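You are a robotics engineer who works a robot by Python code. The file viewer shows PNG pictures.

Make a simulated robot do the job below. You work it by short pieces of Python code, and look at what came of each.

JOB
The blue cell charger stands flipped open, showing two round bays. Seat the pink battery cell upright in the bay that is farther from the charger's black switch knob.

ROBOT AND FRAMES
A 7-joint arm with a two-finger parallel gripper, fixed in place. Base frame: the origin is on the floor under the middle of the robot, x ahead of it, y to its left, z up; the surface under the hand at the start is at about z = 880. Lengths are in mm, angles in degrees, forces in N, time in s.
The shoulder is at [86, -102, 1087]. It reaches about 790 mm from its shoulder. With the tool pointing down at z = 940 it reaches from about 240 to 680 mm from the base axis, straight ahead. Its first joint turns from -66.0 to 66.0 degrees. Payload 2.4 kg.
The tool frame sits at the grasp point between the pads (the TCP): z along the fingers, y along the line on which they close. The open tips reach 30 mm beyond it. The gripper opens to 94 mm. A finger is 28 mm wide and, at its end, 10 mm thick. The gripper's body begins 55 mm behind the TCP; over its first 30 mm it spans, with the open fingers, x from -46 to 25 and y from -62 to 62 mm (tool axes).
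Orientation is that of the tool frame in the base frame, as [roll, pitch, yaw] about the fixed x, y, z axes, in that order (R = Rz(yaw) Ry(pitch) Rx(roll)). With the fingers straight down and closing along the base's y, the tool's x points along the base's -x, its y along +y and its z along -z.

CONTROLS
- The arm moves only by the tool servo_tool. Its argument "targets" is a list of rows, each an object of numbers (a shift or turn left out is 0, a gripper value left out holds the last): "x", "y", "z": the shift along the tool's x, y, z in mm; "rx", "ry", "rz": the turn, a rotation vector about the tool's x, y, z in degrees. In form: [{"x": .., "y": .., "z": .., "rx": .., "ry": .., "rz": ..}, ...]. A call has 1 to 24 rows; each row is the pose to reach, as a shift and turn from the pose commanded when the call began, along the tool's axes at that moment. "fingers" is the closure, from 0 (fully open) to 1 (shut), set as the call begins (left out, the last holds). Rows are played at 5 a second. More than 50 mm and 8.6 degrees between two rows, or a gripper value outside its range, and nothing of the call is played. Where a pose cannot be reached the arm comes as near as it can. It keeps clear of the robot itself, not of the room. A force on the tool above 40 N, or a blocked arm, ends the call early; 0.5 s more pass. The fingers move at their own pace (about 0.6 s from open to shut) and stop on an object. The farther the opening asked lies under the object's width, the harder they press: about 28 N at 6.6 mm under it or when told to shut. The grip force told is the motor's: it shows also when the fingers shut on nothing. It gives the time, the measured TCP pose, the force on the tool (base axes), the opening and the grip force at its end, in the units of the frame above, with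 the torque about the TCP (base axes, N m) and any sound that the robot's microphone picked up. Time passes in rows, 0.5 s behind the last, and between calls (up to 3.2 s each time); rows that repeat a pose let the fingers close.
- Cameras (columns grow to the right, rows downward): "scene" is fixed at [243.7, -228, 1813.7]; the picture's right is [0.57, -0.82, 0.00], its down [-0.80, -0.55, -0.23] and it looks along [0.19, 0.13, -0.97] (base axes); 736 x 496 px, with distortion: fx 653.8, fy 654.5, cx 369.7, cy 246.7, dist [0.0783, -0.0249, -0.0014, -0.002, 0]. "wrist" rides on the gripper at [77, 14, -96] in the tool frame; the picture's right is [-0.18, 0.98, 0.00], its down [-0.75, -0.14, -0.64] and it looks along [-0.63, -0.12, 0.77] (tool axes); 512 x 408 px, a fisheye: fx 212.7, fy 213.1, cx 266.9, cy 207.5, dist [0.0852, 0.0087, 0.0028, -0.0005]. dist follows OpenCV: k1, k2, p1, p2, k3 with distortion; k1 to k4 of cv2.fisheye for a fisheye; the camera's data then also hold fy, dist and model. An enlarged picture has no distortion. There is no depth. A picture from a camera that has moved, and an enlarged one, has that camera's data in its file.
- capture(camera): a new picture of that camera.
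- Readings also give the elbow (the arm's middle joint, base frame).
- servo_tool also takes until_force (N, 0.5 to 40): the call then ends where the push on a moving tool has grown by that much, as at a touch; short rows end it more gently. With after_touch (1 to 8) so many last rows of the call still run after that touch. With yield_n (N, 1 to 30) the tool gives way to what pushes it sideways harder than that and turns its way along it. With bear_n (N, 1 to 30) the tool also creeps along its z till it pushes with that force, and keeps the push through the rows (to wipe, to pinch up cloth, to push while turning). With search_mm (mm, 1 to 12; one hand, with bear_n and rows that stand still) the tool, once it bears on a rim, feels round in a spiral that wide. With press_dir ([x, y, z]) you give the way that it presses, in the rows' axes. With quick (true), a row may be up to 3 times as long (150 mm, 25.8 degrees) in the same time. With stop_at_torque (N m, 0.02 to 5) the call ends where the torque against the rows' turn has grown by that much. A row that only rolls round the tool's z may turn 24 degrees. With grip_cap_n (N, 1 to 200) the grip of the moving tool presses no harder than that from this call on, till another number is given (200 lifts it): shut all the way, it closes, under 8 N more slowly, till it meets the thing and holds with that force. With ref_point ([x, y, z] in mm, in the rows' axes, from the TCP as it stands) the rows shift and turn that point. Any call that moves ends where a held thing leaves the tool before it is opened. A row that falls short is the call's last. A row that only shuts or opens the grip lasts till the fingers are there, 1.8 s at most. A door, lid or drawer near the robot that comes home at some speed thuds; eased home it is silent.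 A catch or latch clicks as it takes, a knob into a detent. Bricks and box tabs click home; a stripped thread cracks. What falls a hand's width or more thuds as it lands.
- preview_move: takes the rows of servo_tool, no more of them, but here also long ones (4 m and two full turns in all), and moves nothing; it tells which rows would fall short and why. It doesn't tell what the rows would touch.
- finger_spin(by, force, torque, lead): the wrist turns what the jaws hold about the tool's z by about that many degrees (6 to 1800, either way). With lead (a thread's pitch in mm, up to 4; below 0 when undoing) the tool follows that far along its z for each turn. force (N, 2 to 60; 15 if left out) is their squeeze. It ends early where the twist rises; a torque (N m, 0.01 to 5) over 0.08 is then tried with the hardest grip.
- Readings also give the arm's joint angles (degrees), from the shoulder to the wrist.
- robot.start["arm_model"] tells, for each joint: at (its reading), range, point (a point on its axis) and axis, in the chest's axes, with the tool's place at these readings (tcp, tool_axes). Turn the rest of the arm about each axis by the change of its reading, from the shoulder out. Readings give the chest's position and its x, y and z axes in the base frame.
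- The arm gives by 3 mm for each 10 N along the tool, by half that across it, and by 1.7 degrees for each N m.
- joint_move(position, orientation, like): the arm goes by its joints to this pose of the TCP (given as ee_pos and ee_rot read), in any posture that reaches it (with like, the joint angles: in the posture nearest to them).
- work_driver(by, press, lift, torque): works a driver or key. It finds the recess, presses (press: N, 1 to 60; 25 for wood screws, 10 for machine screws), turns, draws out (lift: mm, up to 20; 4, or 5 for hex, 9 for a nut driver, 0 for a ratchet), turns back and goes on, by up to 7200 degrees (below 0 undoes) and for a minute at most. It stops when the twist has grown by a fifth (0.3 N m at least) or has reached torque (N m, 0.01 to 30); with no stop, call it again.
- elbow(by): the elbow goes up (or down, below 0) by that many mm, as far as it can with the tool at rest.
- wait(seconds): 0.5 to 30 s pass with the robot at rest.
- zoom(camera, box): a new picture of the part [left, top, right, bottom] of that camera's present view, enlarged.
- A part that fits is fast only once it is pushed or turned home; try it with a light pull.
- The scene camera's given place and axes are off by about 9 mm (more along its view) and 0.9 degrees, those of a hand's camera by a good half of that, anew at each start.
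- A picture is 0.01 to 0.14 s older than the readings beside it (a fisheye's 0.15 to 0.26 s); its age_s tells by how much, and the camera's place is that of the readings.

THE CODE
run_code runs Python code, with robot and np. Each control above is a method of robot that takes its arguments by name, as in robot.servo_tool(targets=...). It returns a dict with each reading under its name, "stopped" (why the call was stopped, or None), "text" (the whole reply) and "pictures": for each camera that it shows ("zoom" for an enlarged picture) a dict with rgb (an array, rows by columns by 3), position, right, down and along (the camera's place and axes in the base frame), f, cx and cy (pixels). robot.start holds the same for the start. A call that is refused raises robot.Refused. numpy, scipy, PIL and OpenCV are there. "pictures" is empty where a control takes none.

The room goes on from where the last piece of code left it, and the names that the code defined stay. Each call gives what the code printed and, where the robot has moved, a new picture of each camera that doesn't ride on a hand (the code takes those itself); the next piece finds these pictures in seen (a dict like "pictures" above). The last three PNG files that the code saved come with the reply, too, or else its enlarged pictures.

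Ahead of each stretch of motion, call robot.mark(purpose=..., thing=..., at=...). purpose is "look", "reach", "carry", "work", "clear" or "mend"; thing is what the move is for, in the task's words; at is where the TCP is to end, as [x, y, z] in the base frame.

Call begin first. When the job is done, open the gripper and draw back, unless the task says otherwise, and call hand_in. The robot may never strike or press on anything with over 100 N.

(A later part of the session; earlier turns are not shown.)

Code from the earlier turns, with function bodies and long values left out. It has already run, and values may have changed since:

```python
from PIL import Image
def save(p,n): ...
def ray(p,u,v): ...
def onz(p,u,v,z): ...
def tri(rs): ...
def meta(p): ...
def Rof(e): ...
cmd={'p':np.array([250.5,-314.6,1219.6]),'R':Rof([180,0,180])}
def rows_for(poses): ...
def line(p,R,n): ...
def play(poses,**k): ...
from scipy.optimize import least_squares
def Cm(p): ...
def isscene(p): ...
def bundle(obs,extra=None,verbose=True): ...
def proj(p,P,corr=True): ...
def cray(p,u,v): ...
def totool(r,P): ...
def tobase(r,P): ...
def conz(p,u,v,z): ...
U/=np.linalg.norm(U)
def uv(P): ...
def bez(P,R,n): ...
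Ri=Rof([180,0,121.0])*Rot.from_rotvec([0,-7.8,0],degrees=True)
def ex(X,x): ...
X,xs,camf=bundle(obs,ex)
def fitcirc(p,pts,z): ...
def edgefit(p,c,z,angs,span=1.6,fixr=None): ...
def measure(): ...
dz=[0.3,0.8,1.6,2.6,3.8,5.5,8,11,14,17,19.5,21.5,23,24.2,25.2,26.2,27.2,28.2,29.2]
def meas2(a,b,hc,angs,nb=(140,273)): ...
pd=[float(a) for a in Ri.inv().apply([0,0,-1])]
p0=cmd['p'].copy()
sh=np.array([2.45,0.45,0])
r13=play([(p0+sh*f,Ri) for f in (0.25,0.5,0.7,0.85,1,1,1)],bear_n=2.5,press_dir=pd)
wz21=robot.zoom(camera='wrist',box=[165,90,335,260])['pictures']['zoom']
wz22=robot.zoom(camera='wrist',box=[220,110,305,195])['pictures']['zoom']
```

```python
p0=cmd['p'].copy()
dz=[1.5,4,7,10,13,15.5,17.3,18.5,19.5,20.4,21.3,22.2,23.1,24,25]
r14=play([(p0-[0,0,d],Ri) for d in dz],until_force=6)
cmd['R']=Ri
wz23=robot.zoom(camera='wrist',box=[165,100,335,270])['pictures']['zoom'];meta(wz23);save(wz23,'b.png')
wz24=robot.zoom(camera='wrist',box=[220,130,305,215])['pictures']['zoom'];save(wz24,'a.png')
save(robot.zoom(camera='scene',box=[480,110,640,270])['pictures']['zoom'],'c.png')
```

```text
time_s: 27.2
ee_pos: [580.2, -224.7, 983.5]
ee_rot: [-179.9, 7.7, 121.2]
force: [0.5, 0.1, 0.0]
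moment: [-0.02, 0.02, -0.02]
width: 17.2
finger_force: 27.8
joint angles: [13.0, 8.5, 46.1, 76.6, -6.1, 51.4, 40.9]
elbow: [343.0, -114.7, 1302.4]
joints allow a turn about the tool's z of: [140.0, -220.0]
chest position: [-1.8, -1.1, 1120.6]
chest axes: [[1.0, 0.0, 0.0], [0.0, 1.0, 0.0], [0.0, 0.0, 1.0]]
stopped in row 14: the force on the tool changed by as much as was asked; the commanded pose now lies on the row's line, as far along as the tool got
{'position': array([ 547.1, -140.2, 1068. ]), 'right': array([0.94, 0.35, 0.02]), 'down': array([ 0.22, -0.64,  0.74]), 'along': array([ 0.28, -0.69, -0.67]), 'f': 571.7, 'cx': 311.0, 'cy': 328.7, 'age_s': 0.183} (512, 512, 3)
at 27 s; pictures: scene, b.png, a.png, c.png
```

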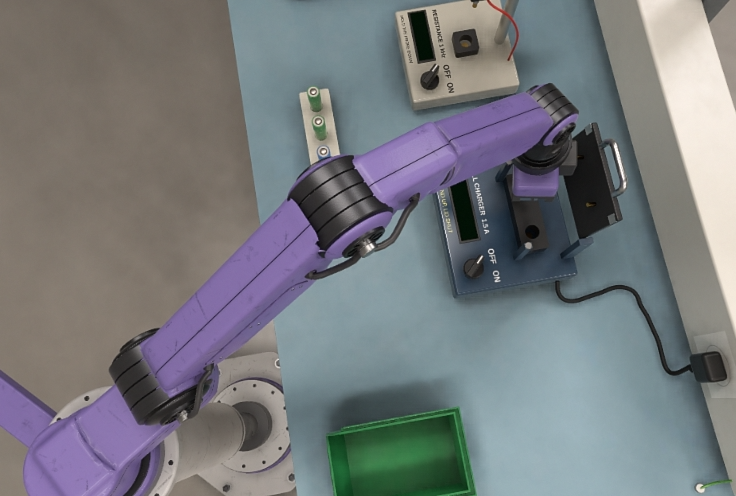

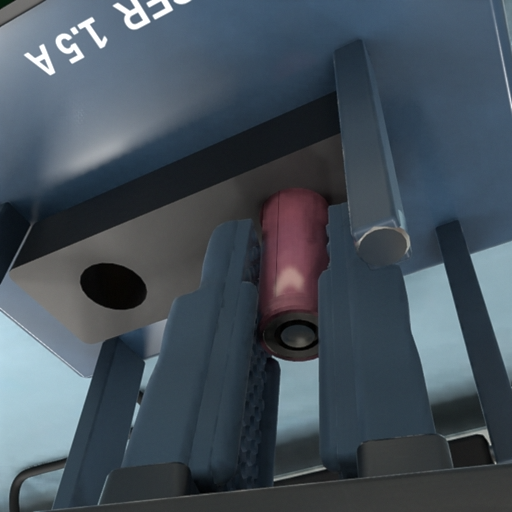

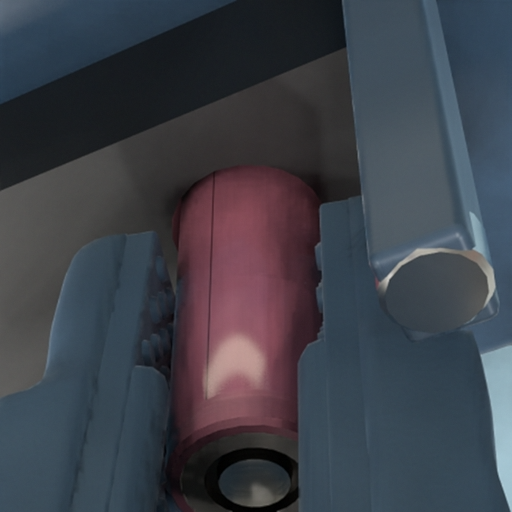

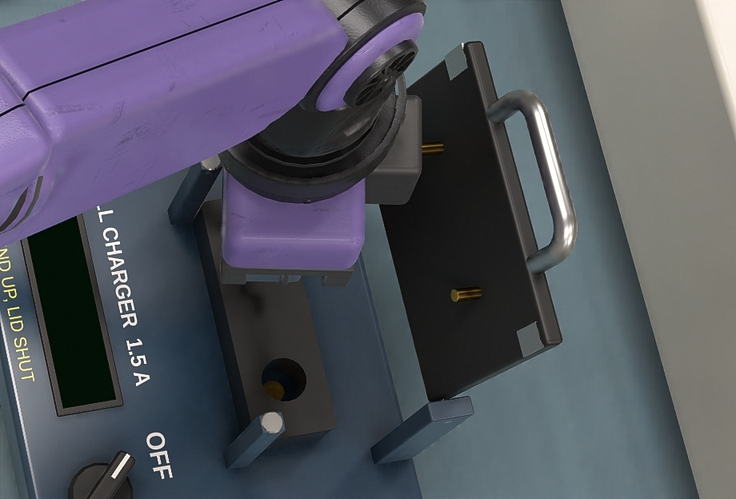

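```python
robot.mark(purpose='clear',thing='pink battery cell',at=[450,-190,1110])
r15=play([(cmd['p'],Ri)],fingers=0.64)
assert r15['width']>28
p0=cmd['p'].copy()
path=[(p0+[0,0,d],Ri) for d in (3,11,23,38,55)]
P=[p0+[0,0,55],p0+[0,0,115],np.array([510,-206,1110.]),np.array([450,-190,1110.])]
for s_ in (0.11,0.24,0.38,0.53,0.67,0.8,0.9,0.97,1):
    Q=P
    while len(Q)>1: Q=[a+(b-a)*s_ for a,b in zip(Q,Q[1:])]
    path.append((Q[0],Ri))
r16=play(path)
f1=robot.zoom(camera='scene',box=[420,110,640,310])['pictures']['zoom'];save(f1,'a.png')
f2=robot.zoom(camera='scene',box=[480,145,600,270])['pictures']['zoom'];save(f2,'b.png')
f3=robot.zoom(camera='wrist',box=[265,105,380,220])['pictures']['zoom'];save(f3,'c.png')
```

```text
time_s: 28.1
ee_pos: [579.0, -225.9, 984.3]
ee_rot: [-179.9, 7.7, 121.2]
force: [0.3, 0.2, 0.3]
mean force: [0.17, -0.2, 0.07]
moment: [-0.02, 0.0, -0.01]
width: 34.5
finger_force: 0.0
joint angles: [13.0, 8.6, 45.9, 76.8, -6.1, 51.3, 40.8]
elbow: [341.6, -114.1, 1301.2]
joints allow a turn about the tool's z of: [140.0, -220.0]
chest position: [-1.8, -1.1, 1120.6]
chest axes: [[1.0, 0.0, 0.0], [0.0, 1.0, 0.0], [0.0, 0.0, 1.0]]
time_s: 31.3
ee_pos: [450.5, -191.2, 1107.5]
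ee_rot: [-179.9, 7.7, 121.2]
force: [0.1, -1.1, -0.7]
moment: [0.02, -0.02, 0.01]
width: 34.5
finger_force: 0.0
joint angles: [12.4, 12.0, 11.3, 104.9, -5.3, 57.5, 37.0]
elbow: [203.1, -64.3, 1401.5]
joints allow a turn about the tool's z of: [140.0, -220.0]
chest position: [-1.8, -1.1, 1120.6]
chest axes: [[1.0, 0.0, 0.0], [0.0, 1.0, 0.0], [0.0, 0.0, 1.0]]
at 31 s; pictures: scene, a.png, b.png, c.png
```

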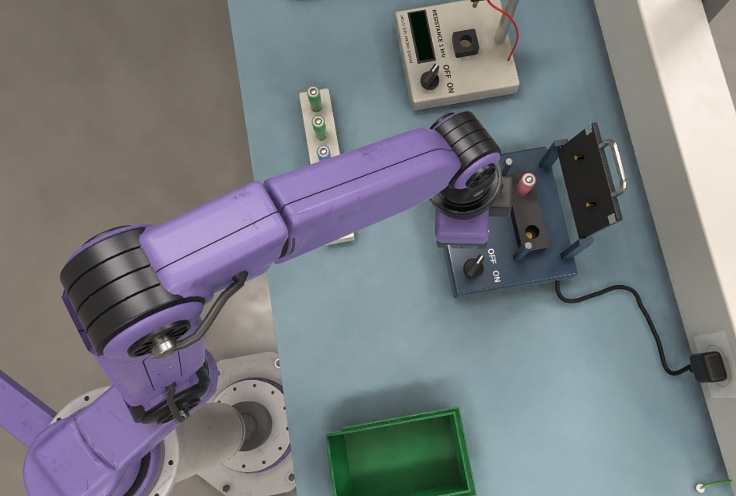

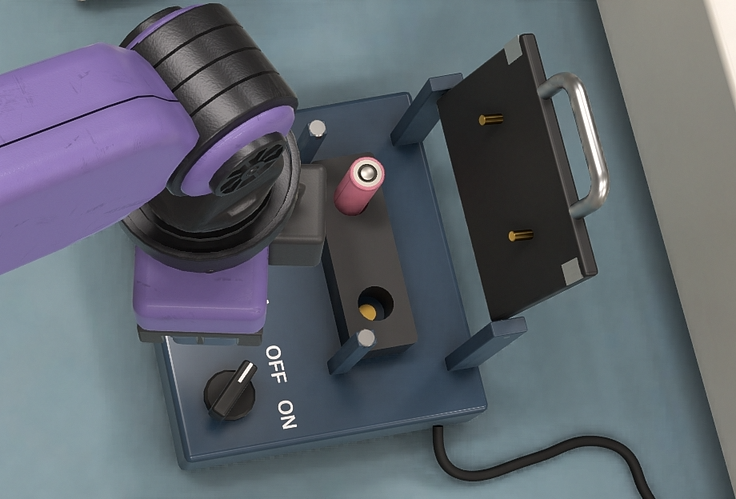

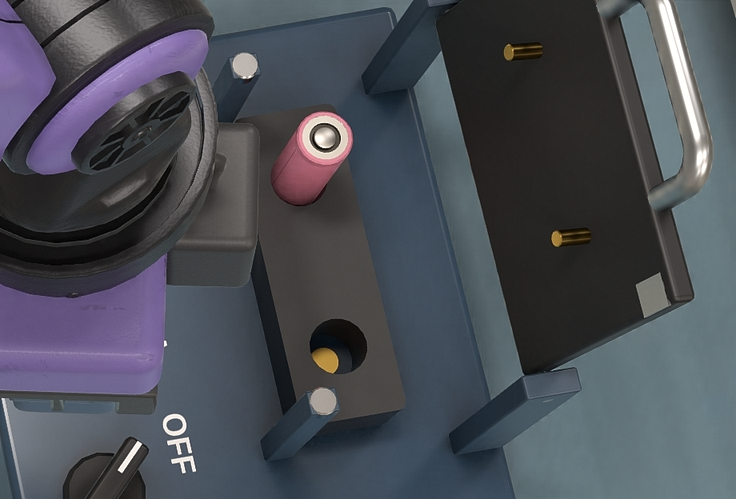

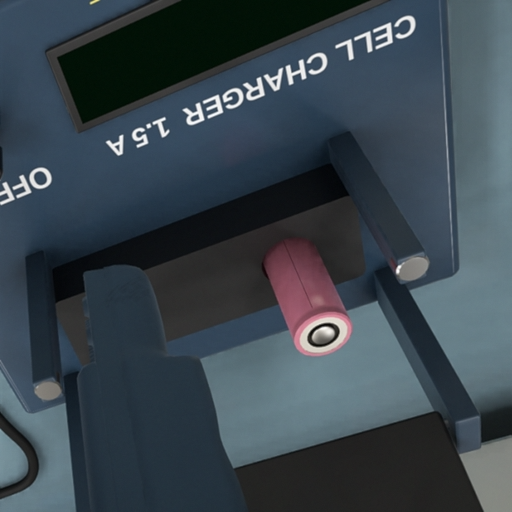

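```python
t,e=tri([cray(f2,325,138),cray(f3,323.5,334)]);pf,e2=tri([cray(f2,245,66),cray(f3,412,268)])
print(t,e,pf,e2,'rel bay',t-X['farbay'],'bottom z',t[2]-64.4,'deck',X['corner'][2])
```

```text
[ 581.74 -223.75  982.33] [0.09894356123821284, 0.0989435612382658] [ 584.36 -189.09  990.87] [0.08770672818325798, 0.08770672818333648] rel bay [ 1.08  0.54 40.4 ] bottom z 917.9310887428938 deck 917.755215956527
at 31 s; pictures: none, as the robot has not moved
```

Request:
hand_in()

```text
Handed in.
```

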